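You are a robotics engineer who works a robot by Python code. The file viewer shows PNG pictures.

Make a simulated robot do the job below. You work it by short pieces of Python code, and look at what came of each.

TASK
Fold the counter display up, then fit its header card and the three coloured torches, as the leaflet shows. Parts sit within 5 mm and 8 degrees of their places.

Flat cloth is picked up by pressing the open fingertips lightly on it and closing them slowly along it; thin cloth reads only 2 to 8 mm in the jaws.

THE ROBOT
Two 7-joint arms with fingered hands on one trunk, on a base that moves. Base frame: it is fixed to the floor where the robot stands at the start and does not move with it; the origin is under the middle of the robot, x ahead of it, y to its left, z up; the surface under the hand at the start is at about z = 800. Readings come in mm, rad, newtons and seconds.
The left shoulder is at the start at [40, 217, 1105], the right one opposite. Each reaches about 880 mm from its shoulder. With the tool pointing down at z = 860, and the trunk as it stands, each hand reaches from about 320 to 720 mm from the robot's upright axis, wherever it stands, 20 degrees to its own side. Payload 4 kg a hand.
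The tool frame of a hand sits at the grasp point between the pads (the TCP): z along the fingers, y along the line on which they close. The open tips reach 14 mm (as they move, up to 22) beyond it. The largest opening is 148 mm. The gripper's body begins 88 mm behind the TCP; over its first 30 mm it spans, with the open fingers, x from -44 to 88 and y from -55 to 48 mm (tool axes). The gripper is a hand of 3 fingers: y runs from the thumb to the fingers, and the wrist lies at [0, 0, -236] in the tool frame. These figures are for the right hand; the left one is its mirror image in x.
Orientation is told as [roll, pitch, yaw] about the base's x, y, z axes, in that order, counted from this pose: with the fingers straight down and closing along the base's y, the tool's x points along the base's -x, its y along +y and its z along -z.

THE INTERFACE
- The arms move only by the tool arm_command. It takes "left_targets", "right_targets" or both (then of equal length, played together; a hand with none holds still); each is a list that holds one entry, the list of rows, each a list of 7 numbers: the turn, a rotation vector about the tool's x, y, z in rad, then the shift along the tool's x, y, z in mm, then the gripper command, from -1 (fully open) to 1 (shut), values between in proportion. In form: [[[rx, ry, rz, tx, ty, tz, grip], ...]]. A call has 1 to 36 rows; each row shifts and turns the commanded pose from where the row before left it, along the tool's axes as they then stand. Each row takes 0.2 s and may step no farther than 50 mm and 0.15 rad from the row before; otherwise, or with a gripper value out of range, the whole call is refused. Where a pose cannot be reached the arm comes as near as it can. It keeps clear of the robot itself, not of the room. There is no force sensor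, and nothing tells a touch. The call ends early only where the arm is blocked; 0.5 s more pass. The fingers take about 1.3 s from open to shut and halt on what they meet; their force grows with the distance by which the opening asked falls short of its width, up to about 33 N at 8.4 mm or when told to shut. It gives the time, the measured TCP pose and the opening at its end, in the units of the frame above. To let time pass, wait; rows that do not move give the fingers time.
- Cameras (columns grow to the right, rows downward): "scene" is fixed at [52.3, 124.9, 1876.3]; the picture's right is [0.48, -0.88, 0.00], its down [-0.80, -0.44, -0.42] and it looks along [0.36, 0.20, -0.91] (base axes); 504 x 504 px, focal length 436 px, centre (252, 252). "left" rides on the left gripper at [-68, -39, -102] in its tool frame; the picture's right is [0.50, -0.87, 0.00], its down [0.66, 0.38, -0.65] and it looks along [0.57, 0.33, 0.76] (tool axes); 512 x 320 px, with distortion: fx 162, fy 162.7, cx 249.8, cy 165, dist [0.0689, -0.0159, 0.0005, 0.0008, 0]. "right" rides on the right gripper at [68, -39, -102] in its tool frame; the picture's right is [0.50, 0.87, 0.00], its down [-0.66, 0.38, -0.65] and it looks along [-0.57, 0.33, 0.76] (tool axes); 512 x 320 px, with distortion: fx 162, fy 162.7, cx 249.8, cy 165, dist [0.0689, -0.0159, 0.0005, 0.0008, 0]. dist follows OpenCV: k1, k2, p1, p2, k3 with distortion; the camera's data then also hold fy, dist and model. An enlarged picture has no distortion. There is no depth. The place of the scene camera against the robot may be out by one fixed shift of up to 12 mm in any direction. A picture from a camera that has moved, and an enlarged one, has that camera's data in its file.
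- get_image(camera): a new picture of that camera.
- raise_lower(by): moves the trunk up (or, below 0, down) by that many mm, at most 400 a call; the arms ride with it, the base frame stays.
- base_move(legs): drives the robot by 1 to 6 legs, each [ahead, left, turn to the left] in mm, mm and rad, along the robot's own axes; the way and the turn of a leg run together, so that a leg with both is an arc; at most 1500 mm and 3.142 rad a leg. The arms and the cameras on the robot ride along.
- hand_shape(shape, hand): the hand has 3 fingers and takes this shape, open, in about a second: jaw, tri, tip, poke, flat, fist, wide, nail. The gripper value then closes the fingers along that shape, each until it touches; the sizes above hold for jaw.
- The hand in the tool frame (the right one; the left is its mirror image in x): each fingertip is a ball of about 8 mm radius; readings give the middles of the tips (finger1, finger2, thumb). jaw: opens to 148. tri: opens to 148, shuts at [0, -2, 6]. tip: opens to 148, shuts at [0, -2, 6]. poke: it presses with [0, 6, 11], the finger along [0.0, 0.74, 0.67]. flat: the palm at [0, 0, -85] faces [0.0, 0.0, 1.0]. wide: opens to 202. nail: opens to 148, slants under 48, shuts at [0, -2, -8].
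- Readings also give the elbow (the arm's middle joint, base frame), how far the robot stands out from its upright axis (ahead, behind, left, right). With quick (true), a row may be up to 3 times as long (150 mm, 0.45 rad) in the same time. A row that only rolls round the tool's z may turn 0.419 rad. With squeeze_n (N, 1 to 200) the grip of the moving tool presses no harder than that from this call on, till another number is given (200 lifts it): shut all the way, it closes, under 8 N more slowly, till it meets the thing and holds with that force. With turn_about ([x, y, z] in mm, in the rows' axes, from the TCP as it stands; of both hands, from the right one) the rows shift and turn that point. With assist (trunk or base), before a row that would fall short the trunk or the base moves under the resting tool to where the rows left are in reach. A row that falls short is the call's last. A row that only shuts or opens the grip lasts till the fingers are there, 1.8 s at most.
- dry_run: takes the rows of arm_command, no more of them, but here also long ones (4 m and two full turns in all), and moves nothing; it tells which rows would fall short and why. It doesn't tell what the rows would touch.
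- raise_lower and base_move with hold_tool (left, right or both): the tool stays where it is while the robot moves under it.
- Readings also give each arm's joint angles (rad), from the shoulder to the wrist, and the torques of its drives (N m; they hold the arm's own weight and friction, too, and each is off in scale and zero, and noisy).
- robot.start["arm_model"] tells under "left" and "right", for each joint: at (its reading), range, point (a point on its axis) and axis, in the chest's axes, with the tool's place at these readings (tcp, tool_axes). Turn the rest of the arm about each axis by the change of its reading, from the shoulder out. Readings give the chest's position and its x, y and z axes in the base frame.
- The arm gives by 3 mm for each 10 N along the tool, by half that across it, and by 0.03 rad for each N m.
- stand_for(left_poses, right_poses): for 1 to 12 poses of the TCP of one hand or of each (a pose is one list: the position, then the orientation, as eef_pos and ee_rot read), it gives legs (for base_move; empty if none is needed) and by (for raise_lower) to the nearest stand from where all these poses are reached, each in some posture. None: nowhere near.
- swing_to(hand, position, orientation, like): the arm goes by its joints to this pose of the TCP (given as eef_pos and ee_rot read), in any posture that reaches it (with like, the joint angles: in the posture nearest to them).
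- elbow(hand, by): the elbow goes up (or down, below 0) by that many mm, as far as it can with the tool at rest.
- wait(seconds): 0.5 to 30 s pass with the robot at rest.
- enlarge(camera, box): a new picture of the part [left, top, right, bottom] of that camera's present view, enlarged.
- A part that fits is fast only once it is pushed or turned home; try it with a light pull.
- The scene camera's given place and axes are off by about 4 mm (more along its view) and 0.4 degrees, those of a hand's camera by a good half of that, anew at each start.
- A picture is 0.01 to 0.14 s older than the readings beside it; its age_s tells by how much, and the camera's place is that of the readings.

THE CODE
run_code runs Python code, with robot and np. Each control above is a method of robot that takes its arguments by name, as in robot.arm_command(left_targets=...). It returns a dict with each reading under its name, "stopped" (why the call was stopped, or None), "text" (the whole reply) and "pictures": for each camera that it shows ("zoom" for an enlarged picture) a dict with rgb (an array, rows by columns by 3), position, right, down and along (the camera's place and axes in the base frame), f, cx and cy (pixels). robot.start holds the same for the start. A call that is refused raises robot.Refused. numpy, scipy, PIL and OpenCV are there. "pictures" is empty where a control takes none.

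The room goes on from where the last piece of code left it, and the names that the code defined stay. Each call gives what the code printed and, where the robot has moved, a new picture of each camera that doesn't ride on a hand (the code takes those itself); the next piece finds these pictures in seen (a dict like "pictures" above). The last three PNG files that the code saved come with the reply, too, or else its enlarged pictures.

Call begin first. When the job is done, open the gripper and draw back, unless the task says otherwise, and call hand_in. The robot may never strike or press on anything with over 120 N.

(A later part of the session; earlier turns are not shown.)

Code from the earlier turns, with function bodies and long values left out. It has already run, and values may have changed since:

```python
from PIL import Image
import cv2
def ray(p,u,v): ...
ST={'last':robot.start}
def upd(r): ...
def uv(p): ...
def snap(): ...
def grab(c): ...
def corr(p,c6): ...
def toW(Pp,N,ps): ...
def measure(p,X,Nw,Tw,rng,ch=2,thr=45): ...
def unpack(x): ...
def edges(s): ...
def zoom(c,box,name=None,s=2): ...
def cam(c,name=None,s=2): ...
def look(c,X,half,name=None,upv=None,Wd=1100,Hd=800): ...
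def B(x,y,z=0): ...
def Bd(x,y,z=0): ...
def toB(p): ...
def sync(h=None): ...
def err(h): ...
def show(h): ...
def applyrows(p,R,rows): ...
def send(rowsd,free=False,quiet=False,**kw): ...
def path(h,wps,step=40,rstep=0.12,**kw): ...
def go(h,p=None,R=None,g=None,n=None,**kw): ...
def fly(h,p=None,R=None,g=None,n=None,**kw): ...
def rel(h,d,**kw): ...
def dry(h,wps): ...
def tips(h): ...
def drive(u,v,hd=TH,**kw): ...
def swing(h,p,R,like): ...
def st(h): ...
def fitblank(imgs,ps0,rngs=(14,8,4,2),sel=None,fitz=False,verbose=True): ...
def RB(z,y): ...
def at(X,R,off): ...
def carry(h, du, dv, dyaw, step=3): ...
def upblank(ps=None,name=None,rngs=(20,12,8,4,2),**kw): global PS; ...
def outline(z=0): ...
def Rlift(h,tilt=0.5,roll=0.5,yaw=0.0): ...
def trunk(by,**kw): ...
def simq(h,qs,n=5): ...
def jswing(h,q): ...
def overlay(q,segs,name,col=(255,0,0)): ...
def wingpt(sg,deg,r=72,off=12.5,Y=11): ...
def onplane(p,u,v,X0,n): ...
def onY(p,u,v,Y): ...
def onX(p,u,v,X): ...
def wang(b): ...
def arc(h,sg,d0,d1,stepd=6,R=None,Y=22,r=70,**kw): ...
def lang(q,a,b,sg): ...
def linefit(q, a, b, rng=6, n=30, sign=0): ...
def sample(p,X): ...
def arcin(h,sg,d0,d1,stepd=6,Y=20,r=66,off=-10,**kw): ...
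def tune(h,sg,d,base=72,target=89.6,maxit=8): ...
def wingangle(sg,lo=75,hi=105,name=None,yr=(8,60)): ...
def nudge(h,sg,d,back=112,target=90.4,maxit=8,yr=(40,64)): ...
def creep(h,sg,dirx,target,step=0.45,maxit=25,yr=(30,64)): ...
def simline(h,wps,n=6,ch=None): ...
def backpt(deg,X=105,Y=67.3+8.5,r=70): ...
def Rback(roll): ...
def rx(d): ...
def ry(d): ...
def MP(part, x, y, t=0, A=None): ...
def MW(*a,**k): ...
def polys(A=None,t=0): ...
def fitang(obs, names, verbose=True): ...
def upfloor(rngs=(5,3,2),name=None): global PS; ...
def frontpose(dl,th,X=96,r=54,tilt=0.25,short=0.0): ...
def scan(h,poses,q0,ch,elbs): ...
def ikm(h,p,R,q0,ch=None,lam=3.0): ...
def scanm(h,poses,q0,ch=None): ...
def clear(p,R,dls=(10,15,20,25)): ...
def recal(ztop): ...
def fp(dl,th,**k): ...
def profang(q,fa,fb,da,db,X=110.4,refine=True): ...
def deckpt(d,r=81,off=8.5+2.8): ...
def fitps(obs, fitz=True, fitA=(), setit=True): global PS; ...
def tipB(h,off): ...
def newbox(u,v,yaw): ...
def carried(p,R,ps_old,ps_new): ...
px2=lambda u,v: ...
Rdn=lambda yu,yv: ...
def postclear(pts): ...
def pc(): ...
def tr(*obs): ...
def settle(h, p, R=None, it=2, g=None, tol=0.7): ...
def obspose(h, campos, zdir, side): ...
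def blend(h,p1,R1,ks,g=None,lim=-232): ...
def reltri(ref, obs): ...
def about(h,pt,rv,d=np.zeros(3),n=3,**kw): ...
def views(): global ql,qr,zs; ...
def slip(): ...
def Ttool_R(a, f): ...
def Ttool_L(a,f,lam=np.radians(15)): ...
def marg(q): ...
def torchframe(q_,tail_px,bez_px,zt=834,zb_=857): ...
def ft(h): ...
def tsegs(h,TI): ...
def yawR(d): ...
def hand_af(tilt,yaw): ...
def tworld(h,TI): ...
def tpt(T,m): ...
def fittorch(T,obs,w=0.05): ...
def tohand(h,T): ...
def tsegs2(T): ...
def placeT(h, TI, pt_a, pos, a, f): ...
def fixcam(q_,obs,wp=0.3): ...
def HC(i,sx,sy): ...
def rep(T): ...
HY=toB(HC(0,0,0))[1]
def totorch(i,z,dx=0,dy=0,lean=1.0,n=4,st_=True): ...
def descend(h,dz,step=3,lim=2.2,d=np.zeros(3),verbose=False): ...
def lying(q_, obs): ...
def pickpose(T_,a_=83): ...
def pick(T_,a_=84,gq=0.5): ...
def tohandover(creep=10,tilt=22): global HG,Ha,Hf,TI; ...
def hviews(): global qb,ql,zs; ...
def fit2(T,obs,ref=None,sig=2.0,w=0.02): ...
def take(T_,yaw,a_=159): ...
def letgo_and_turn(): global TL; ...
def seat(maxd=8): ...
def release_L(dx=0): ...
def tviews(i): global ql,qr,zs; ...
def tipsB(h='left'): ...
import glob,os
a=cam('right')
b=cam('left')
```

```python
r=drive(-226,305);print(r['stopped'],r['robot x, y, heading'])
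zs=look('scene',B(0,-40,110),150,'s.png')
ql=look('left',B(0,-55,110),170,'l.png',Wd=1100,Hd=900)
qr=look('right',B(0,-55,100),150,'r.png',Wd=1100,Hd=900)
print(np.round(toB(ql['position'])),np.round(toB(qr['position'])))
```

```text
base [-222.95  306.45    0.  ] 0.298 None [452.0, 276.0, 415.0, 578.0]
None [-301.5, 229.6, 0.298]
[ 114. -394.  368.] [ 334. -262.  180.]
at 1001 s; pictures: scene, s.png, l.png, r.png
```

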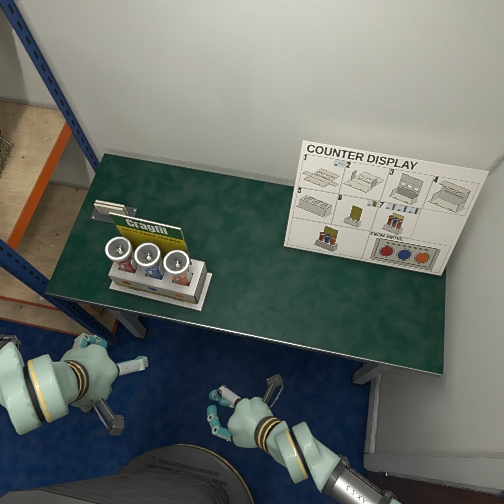

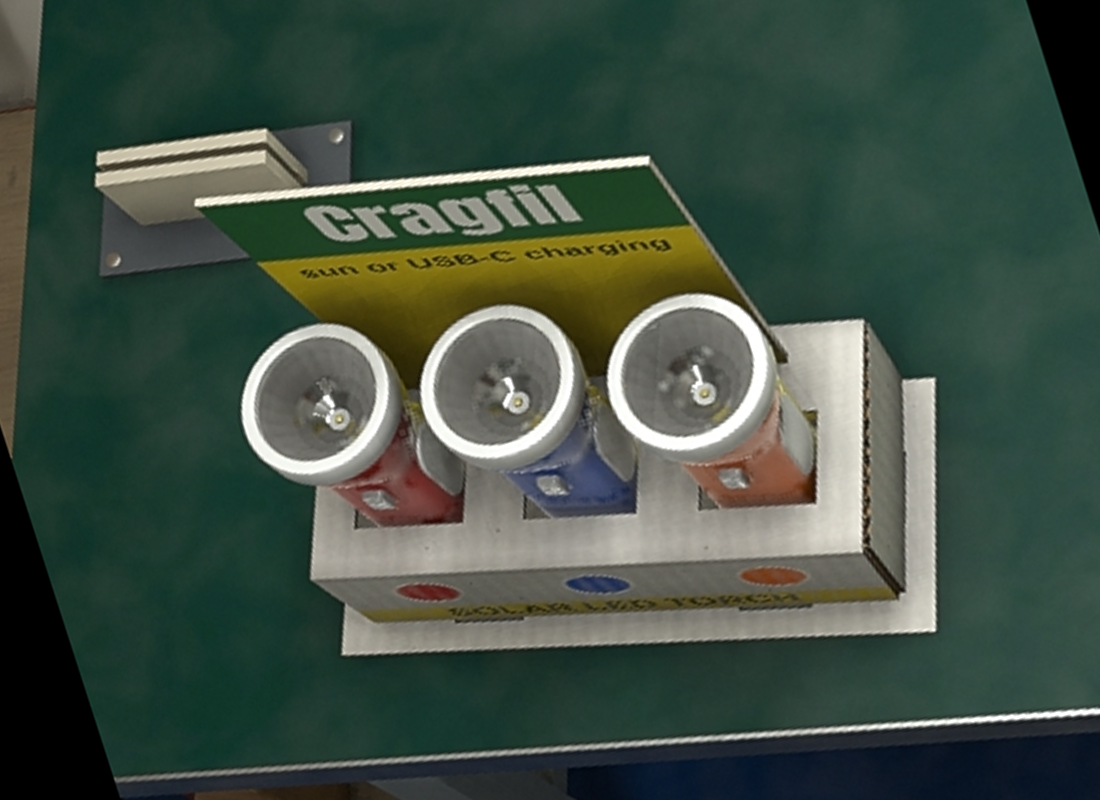

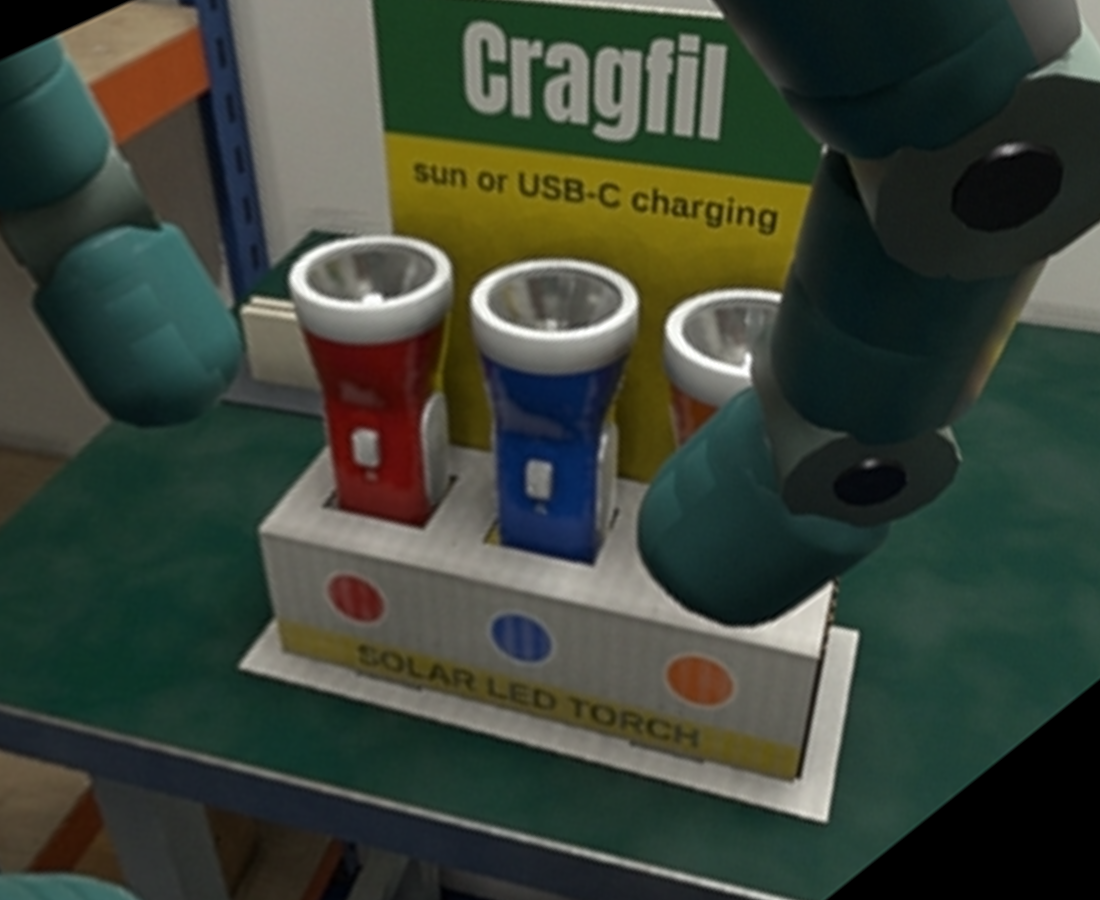

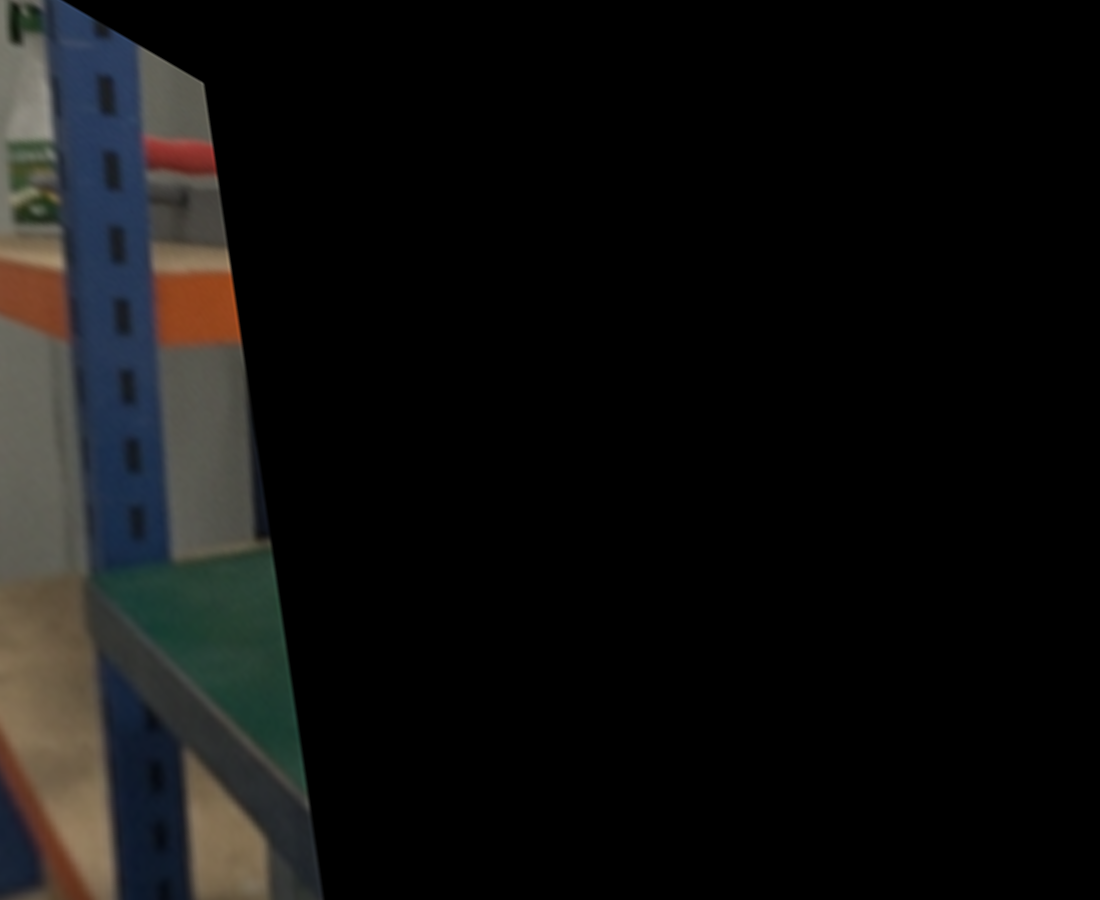

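```python
go('left',None,None,-1,7,quiet=True);go('right',None,None,-1,8,quiet=True)
upd(robot.wait(seconds=3))
print(ST['last']['left_opening'],ST['last']['right_opening'])
z=zoom('scene',[275,125,500,290],'leaf.png')
zs=look('scene',B(0,-40,110),140)
ql=look('left',B(0,-55,120),175,Wd=1100,Hd=1000)
Image.fromarray(zs['rgb']).save('s.png');Image.fromarray(ql['rgb']).save('l.png')
```

```text
146.7 147.4
at 1013 s; pictures: scene, leaf.png, s.png, l.png
```

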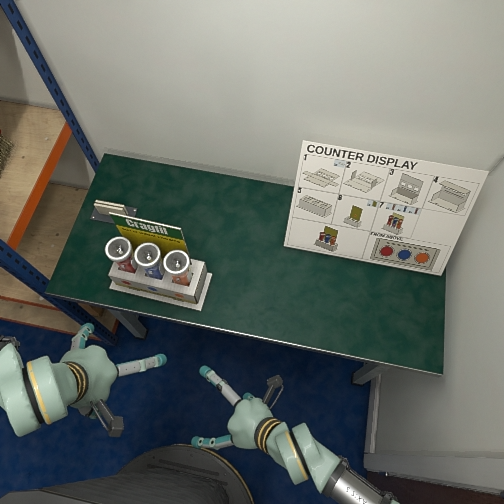

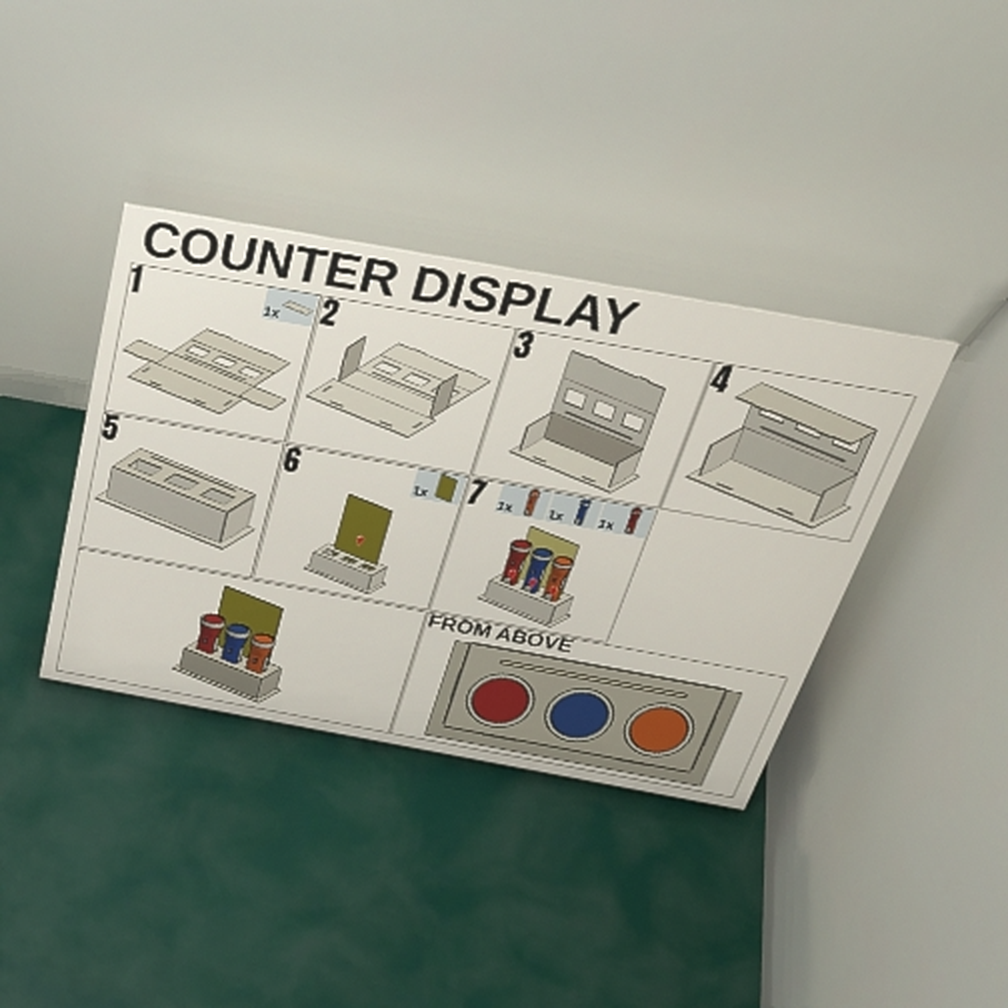

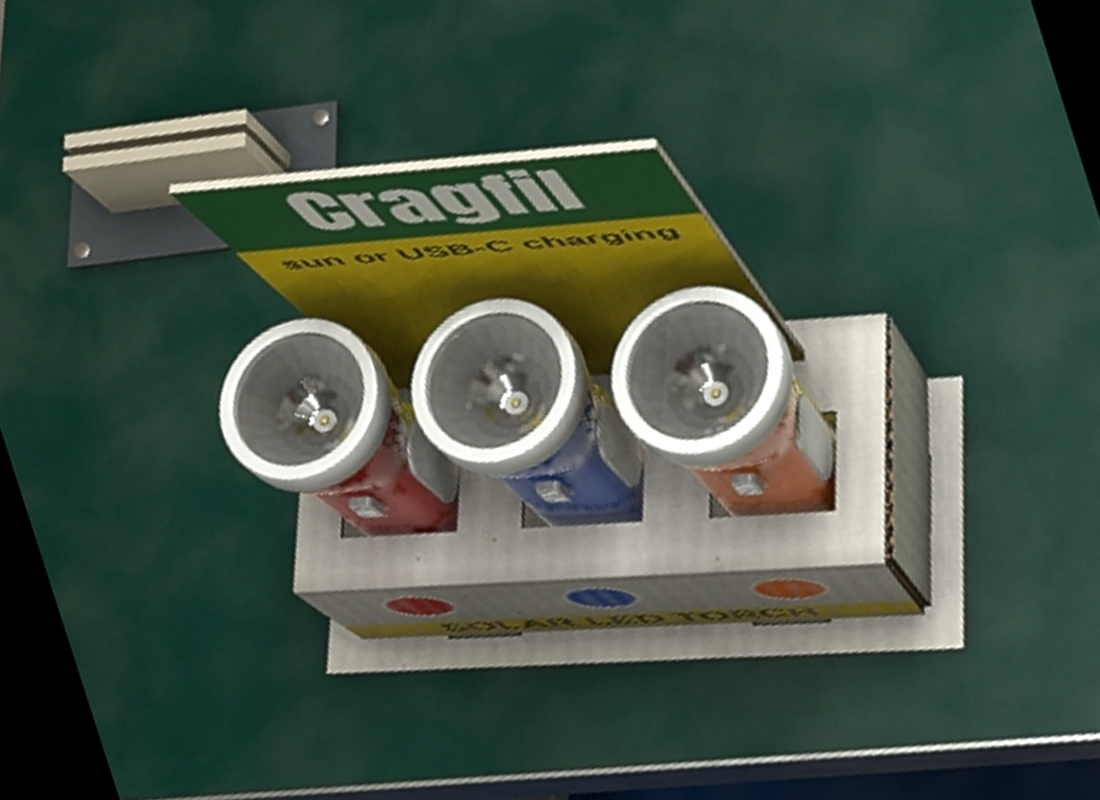

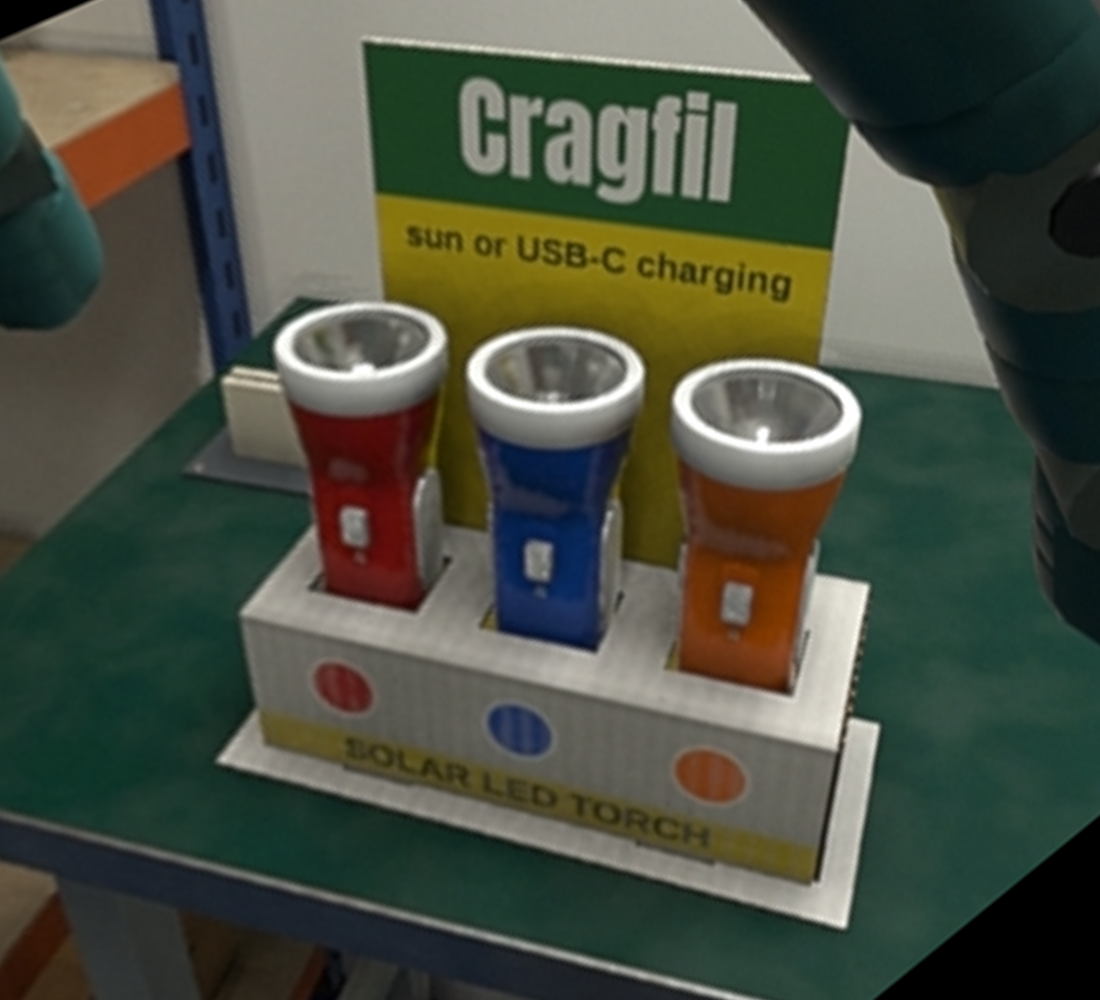

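```python
fl=lambda x,y:MW('floor',x,y,0)
dk=lambda x,y:MW('deck',x,y,-2.8)
for X_ in (dk(-110.4,159.7),dk(110.4,159.7),dk(110.4,68.2)): print(np.round(toB(X_),1))
dFL,dFR,dBR=B(-110.4,-93,68.9),B(110.4,-93,68.9),B(110.4,0.5,68.9)
zf=fixcam(zs,[(fl(-124.6,-105.7),(327,674)),(fl(124.6,-105.7),(963,648)),(fl(124.6,-1.7),(962,377)),(HC(1,1,-1),(835,510)),(HC(1,1,1),(836,411)),(HC(-1,-1,-1),(341,538)),(HC(0,1,-1),(642,521)),(HC(0,-1,-1),(522,528))])
lf=fixcam(ql,[(fl(-124.6,-105.7),(217,763)),(fl(124.6,-105.7),(846,927)),(fl(124.6,-1.7),(879,723)),(HC(1,1,-1),(793,694)),(HC(1,1,1),(809,632)),(HC(-1,-1,-1),(309,589)),(HC(0,1,-1),(598,651)),(HC(0,-1,-1),(479,627))])
def tri2(obs):
    A=np.zeros((3,3));b_=np.zeros(3)
    for q_,px in obs:
        o_,d_=ray(q_,*px);d_=d_/np.linalg.norm(d_);M_=np.eye(3)-np.outer(d_,d_);A+=M_;b_+=M_@o_
    return np.linalg.solve(A,b_)
for nm,ps_,pl_ in [('red',(299,398),(361,340)),('blue',(494,377),(556,369)),('orange',(696,364),(767,405)),('cardTL',(169,192),(362,41)),('deckFL',(293,592),(240,613)),('deckFR',(884,563),(838,748)),('deckBR',(886,314),(868,583))]:
    print(nm,np.round(toB(tri2([(zf,ps_),(lf,pl_)])),1))
for nm,ps_,zz in [('red',(299,398),169),('blue',(494,377),169),('orange',(696,364),169),('cardTL',(169,192),257),('cardTR',(657,147),257)]:
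    o_,d_=ray(zf,*ps_);s=(B(0,0,zz)[2]-o_[2])/d_[2];print(nm,np.round(toB(o_+s*d_),1))
sg=polys(t=-2.8)
for i in(-1,0,1):
    c_=[B(70.2*i+29.2*np.cos(t),HY+29.2*np.sin(t),168) for t in np.linspace(0,2*np.pi,33)];sg+=list(zip(c_,c_[1:]))
c_=[B(-80,-16.4,69),B(-80,-16.4,257),B(80,-16.4,257),B(80,-16.4,69)];sg+=list(zip(c_,c_[1:]))
overlay(zf,sg,'s.png');overlay(lf,sg,'l.png')
# the start's scene picture against the present one
s0=robot.start['pictures']['scene']['rgb'];s1=robot.get_image(camera='scene')['pictures']['scene']['rgb']
Image.fromarray(np.hstack([s0,s1])).resize((2016,1008),Image.LANCZOS).save('cmp.png')
```

```text
[-110.4  -92.6   68.9]
[110.4 -92.6  68.9]
[110.4  -1.1  68.9]
cam shift [-0.7 -0.1 -0.4] deg [ 0.08  0.02 -0.23] rms 0.8
cam shift [-2.2 -0.3 -1.1] deg [ 0.24 -0.05 -0.1 ] rms 1.9
red [-69.1 -54.4 170.1]
blue [  0.3 -51.4 169. ]
orange [ 70.1 -51.6 168.3]
cardTL [-79.3 -14.5 259.1]
deckFL [-110.8  -92.6   68.4]
deckFR [110.6 -93.1  69.4]
deckBR [110.2  -0.8  68.5]
red [-69.3 -53.9 169. ]
blue [  0.5 -51.3 169. ]
orange [ 70.  -51.8 169. ]
cardTL [-80.2 -13.5 257. ]
cardTR [ 81.5 -13.8 257. ]
at 1013 s; pictures: s.png, l.png
```

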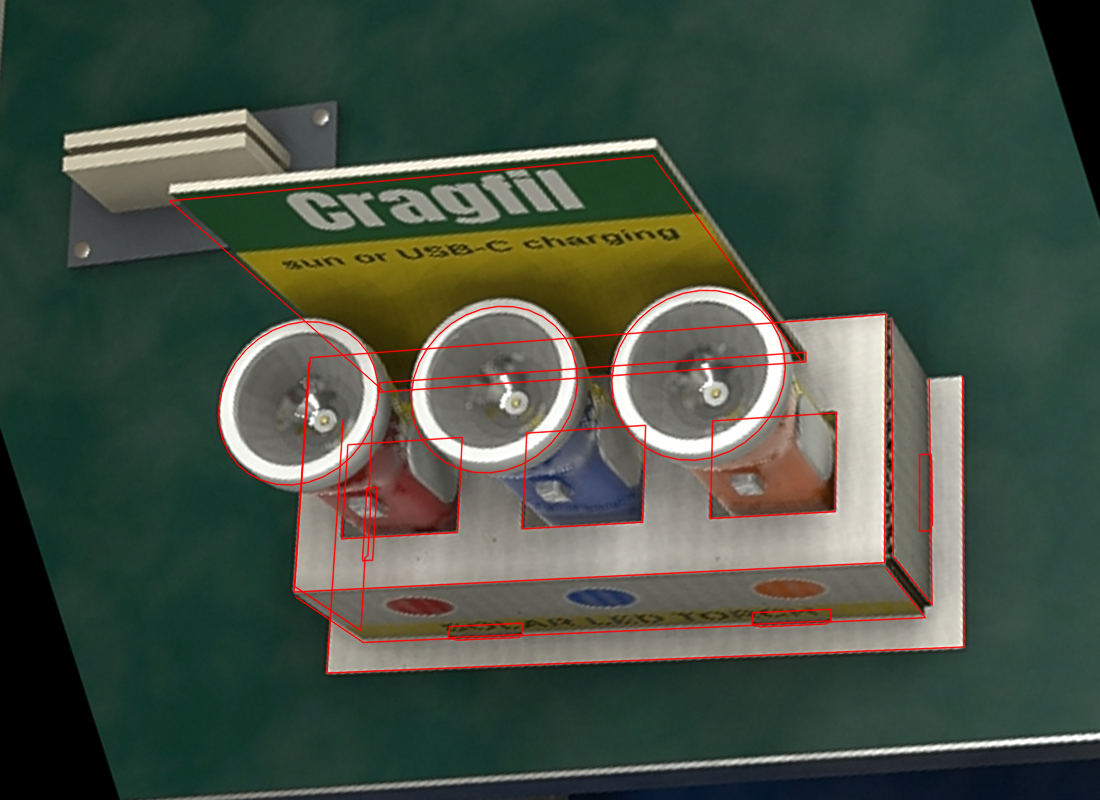

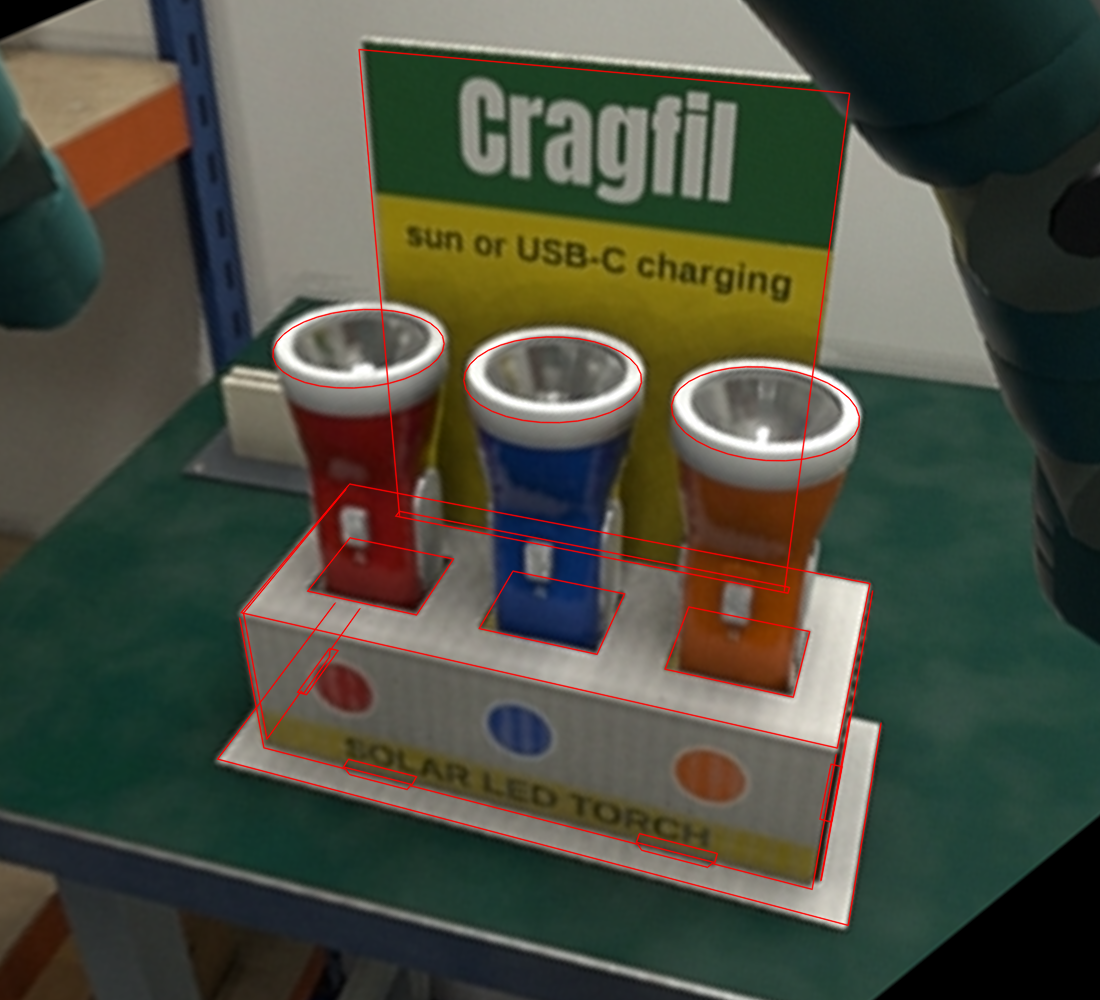

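```python
Image.fromarray(np.hstack([s0,s1])).resize((1900,950),Image.LANCZOS).save('cmp.png')
a=look('left',B(-60,-92,5),42,Wd=950,Hd=450);b=look('left',B(75,-92,5),42,Wd=950,Hd=450)
c=look('scene',B(112,-47,10),55,Wd=950,Hd=450);d=look('left',B(0,-55,85),55,Wd=950,Hd=450)
Image.fromarray(np.vstack([np.hstack([a['rgb'],b['rgb']]),np.hstack([c['rgb'],d['rgb']])])).save('tabs.png')
```

```text
at 1013 s; pictures: cmp.png, tabs.png
```

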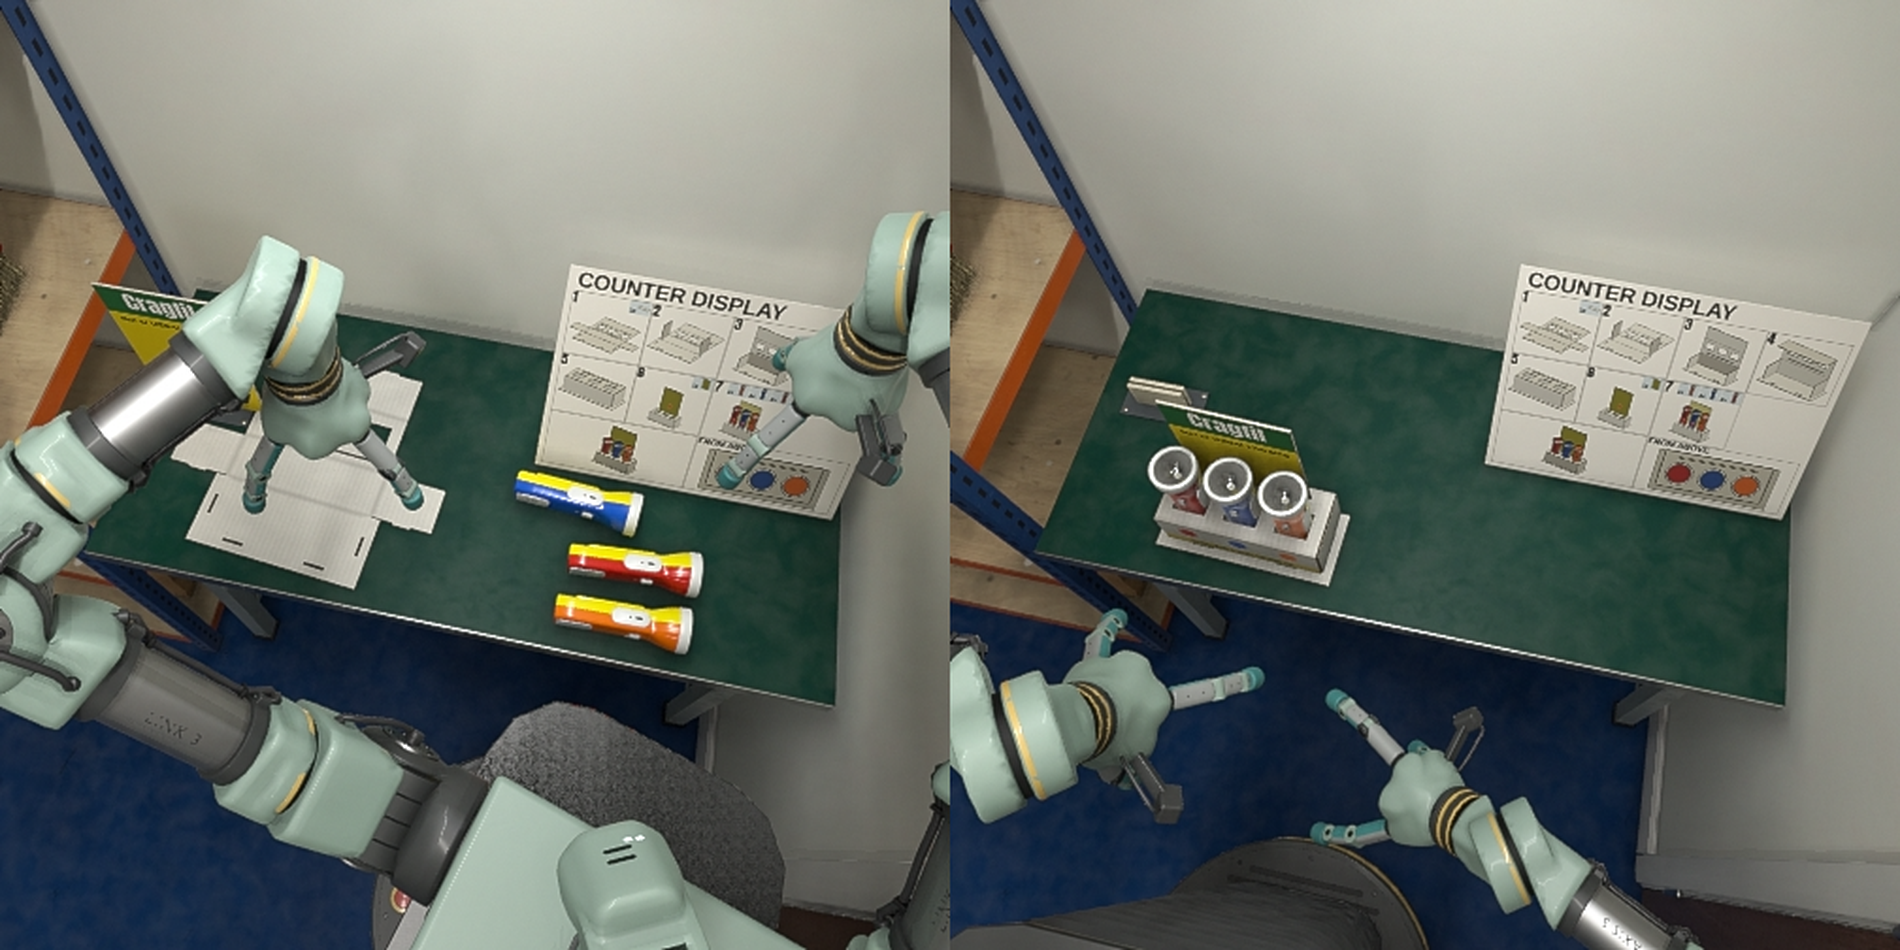

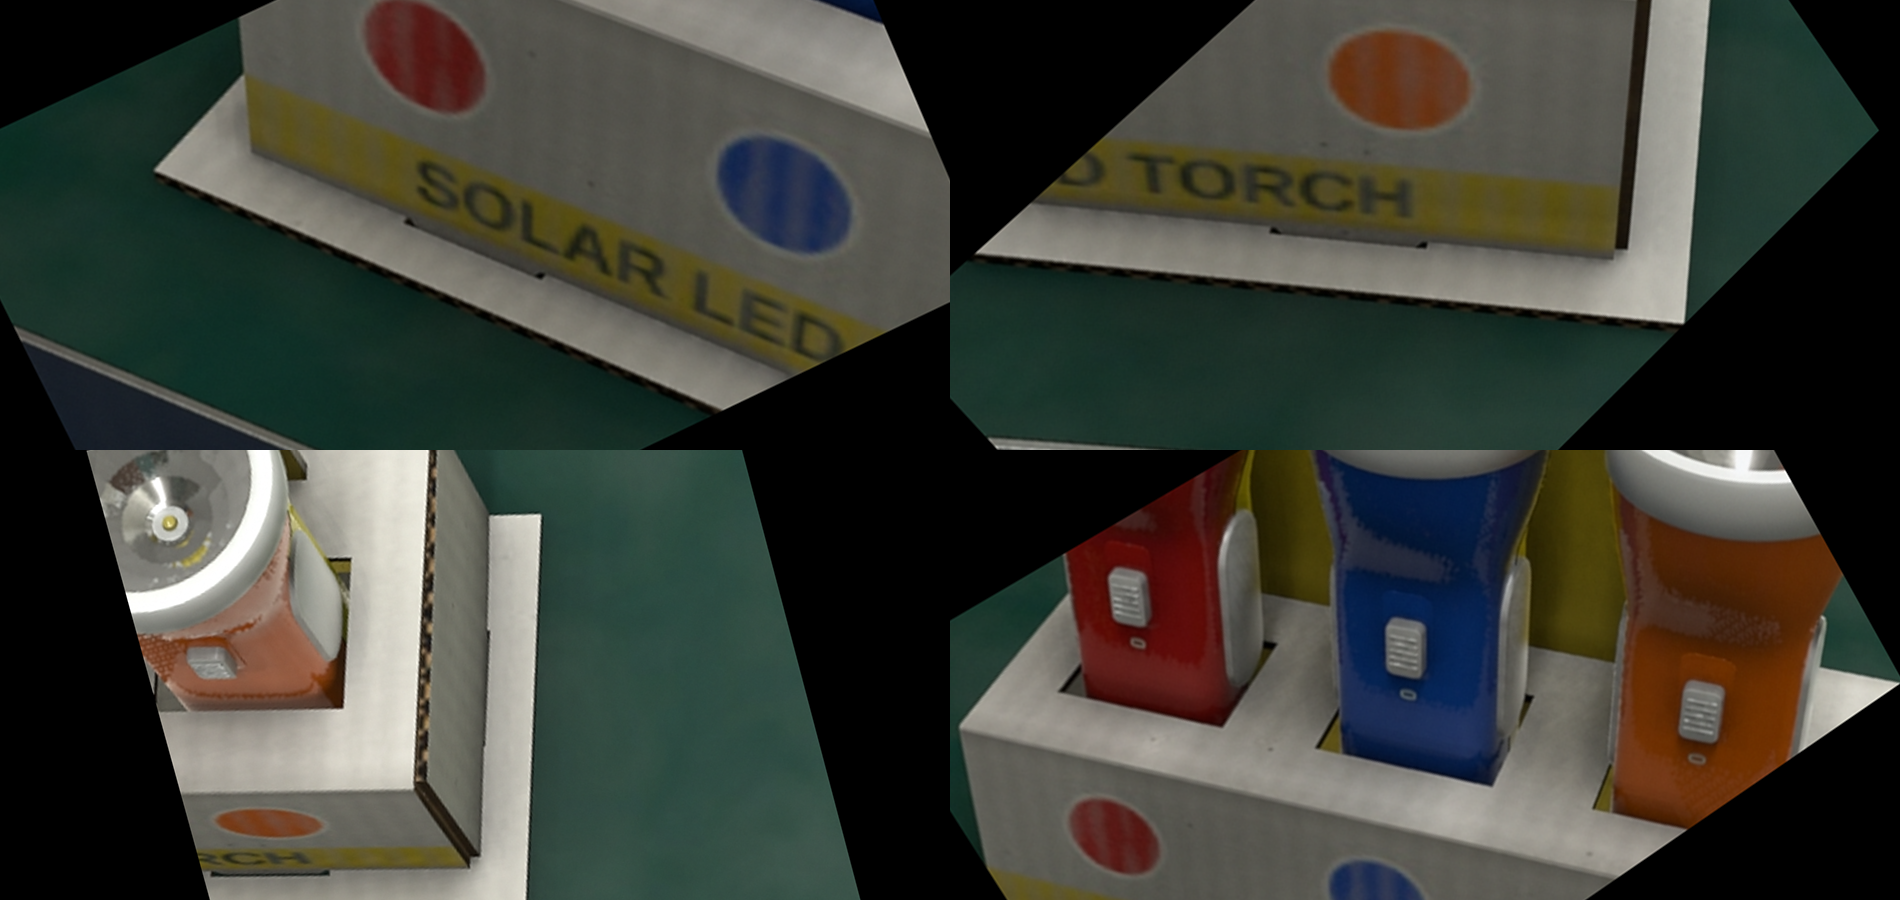

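```python
z0=look('scene',B(0,-40,110),140)
upd(robot.wait(seconds=15))
z1=look('scene',B(0,-40,110),140)
g0=cv2.cvtColor(z0['rgb'],cv2.COLOR_RGB2GRAY).astype(np.float32);g1=cv2.cvtColor(z1['rgb'],cv2.COLOR_RGB2GRAY).astype(np.float32)
for nm,(x,y) in dict(red=(299,398),blue=(494,377),orange=(696,364),card=(430,195),front=(820,590)).items():
    sl=np.s_[y-90:y+90,x-90:x+90];print(nm,np.round(cv2.phaseCorrelate(cv2.GaussianBlur(g0[sl],(0,0),1),cv2.GaussianBlur(g1[sl],(0,0),1))[0],2))
Image.fromarray(z1['rgb']).save('s.png')
```

```text
red [0.   0.01]
blue [ 0.01 -0.01]
orange [0. 0.]
card [ 0.   -0.01]
front [-0.01 -0.01]
at 1028 s; pictures: scene, s.png
```

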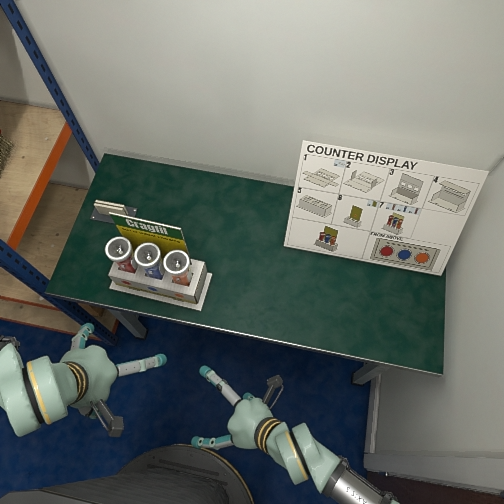

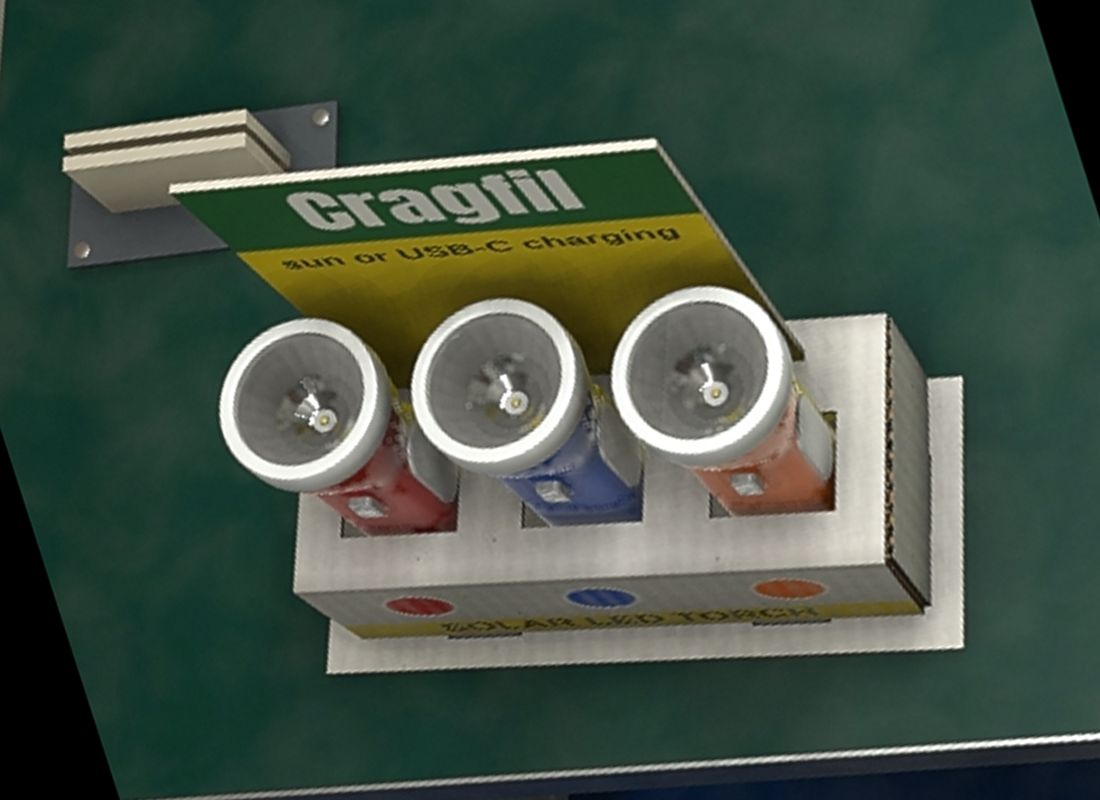

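Request:
hand_in()

```text
Handed in.
```

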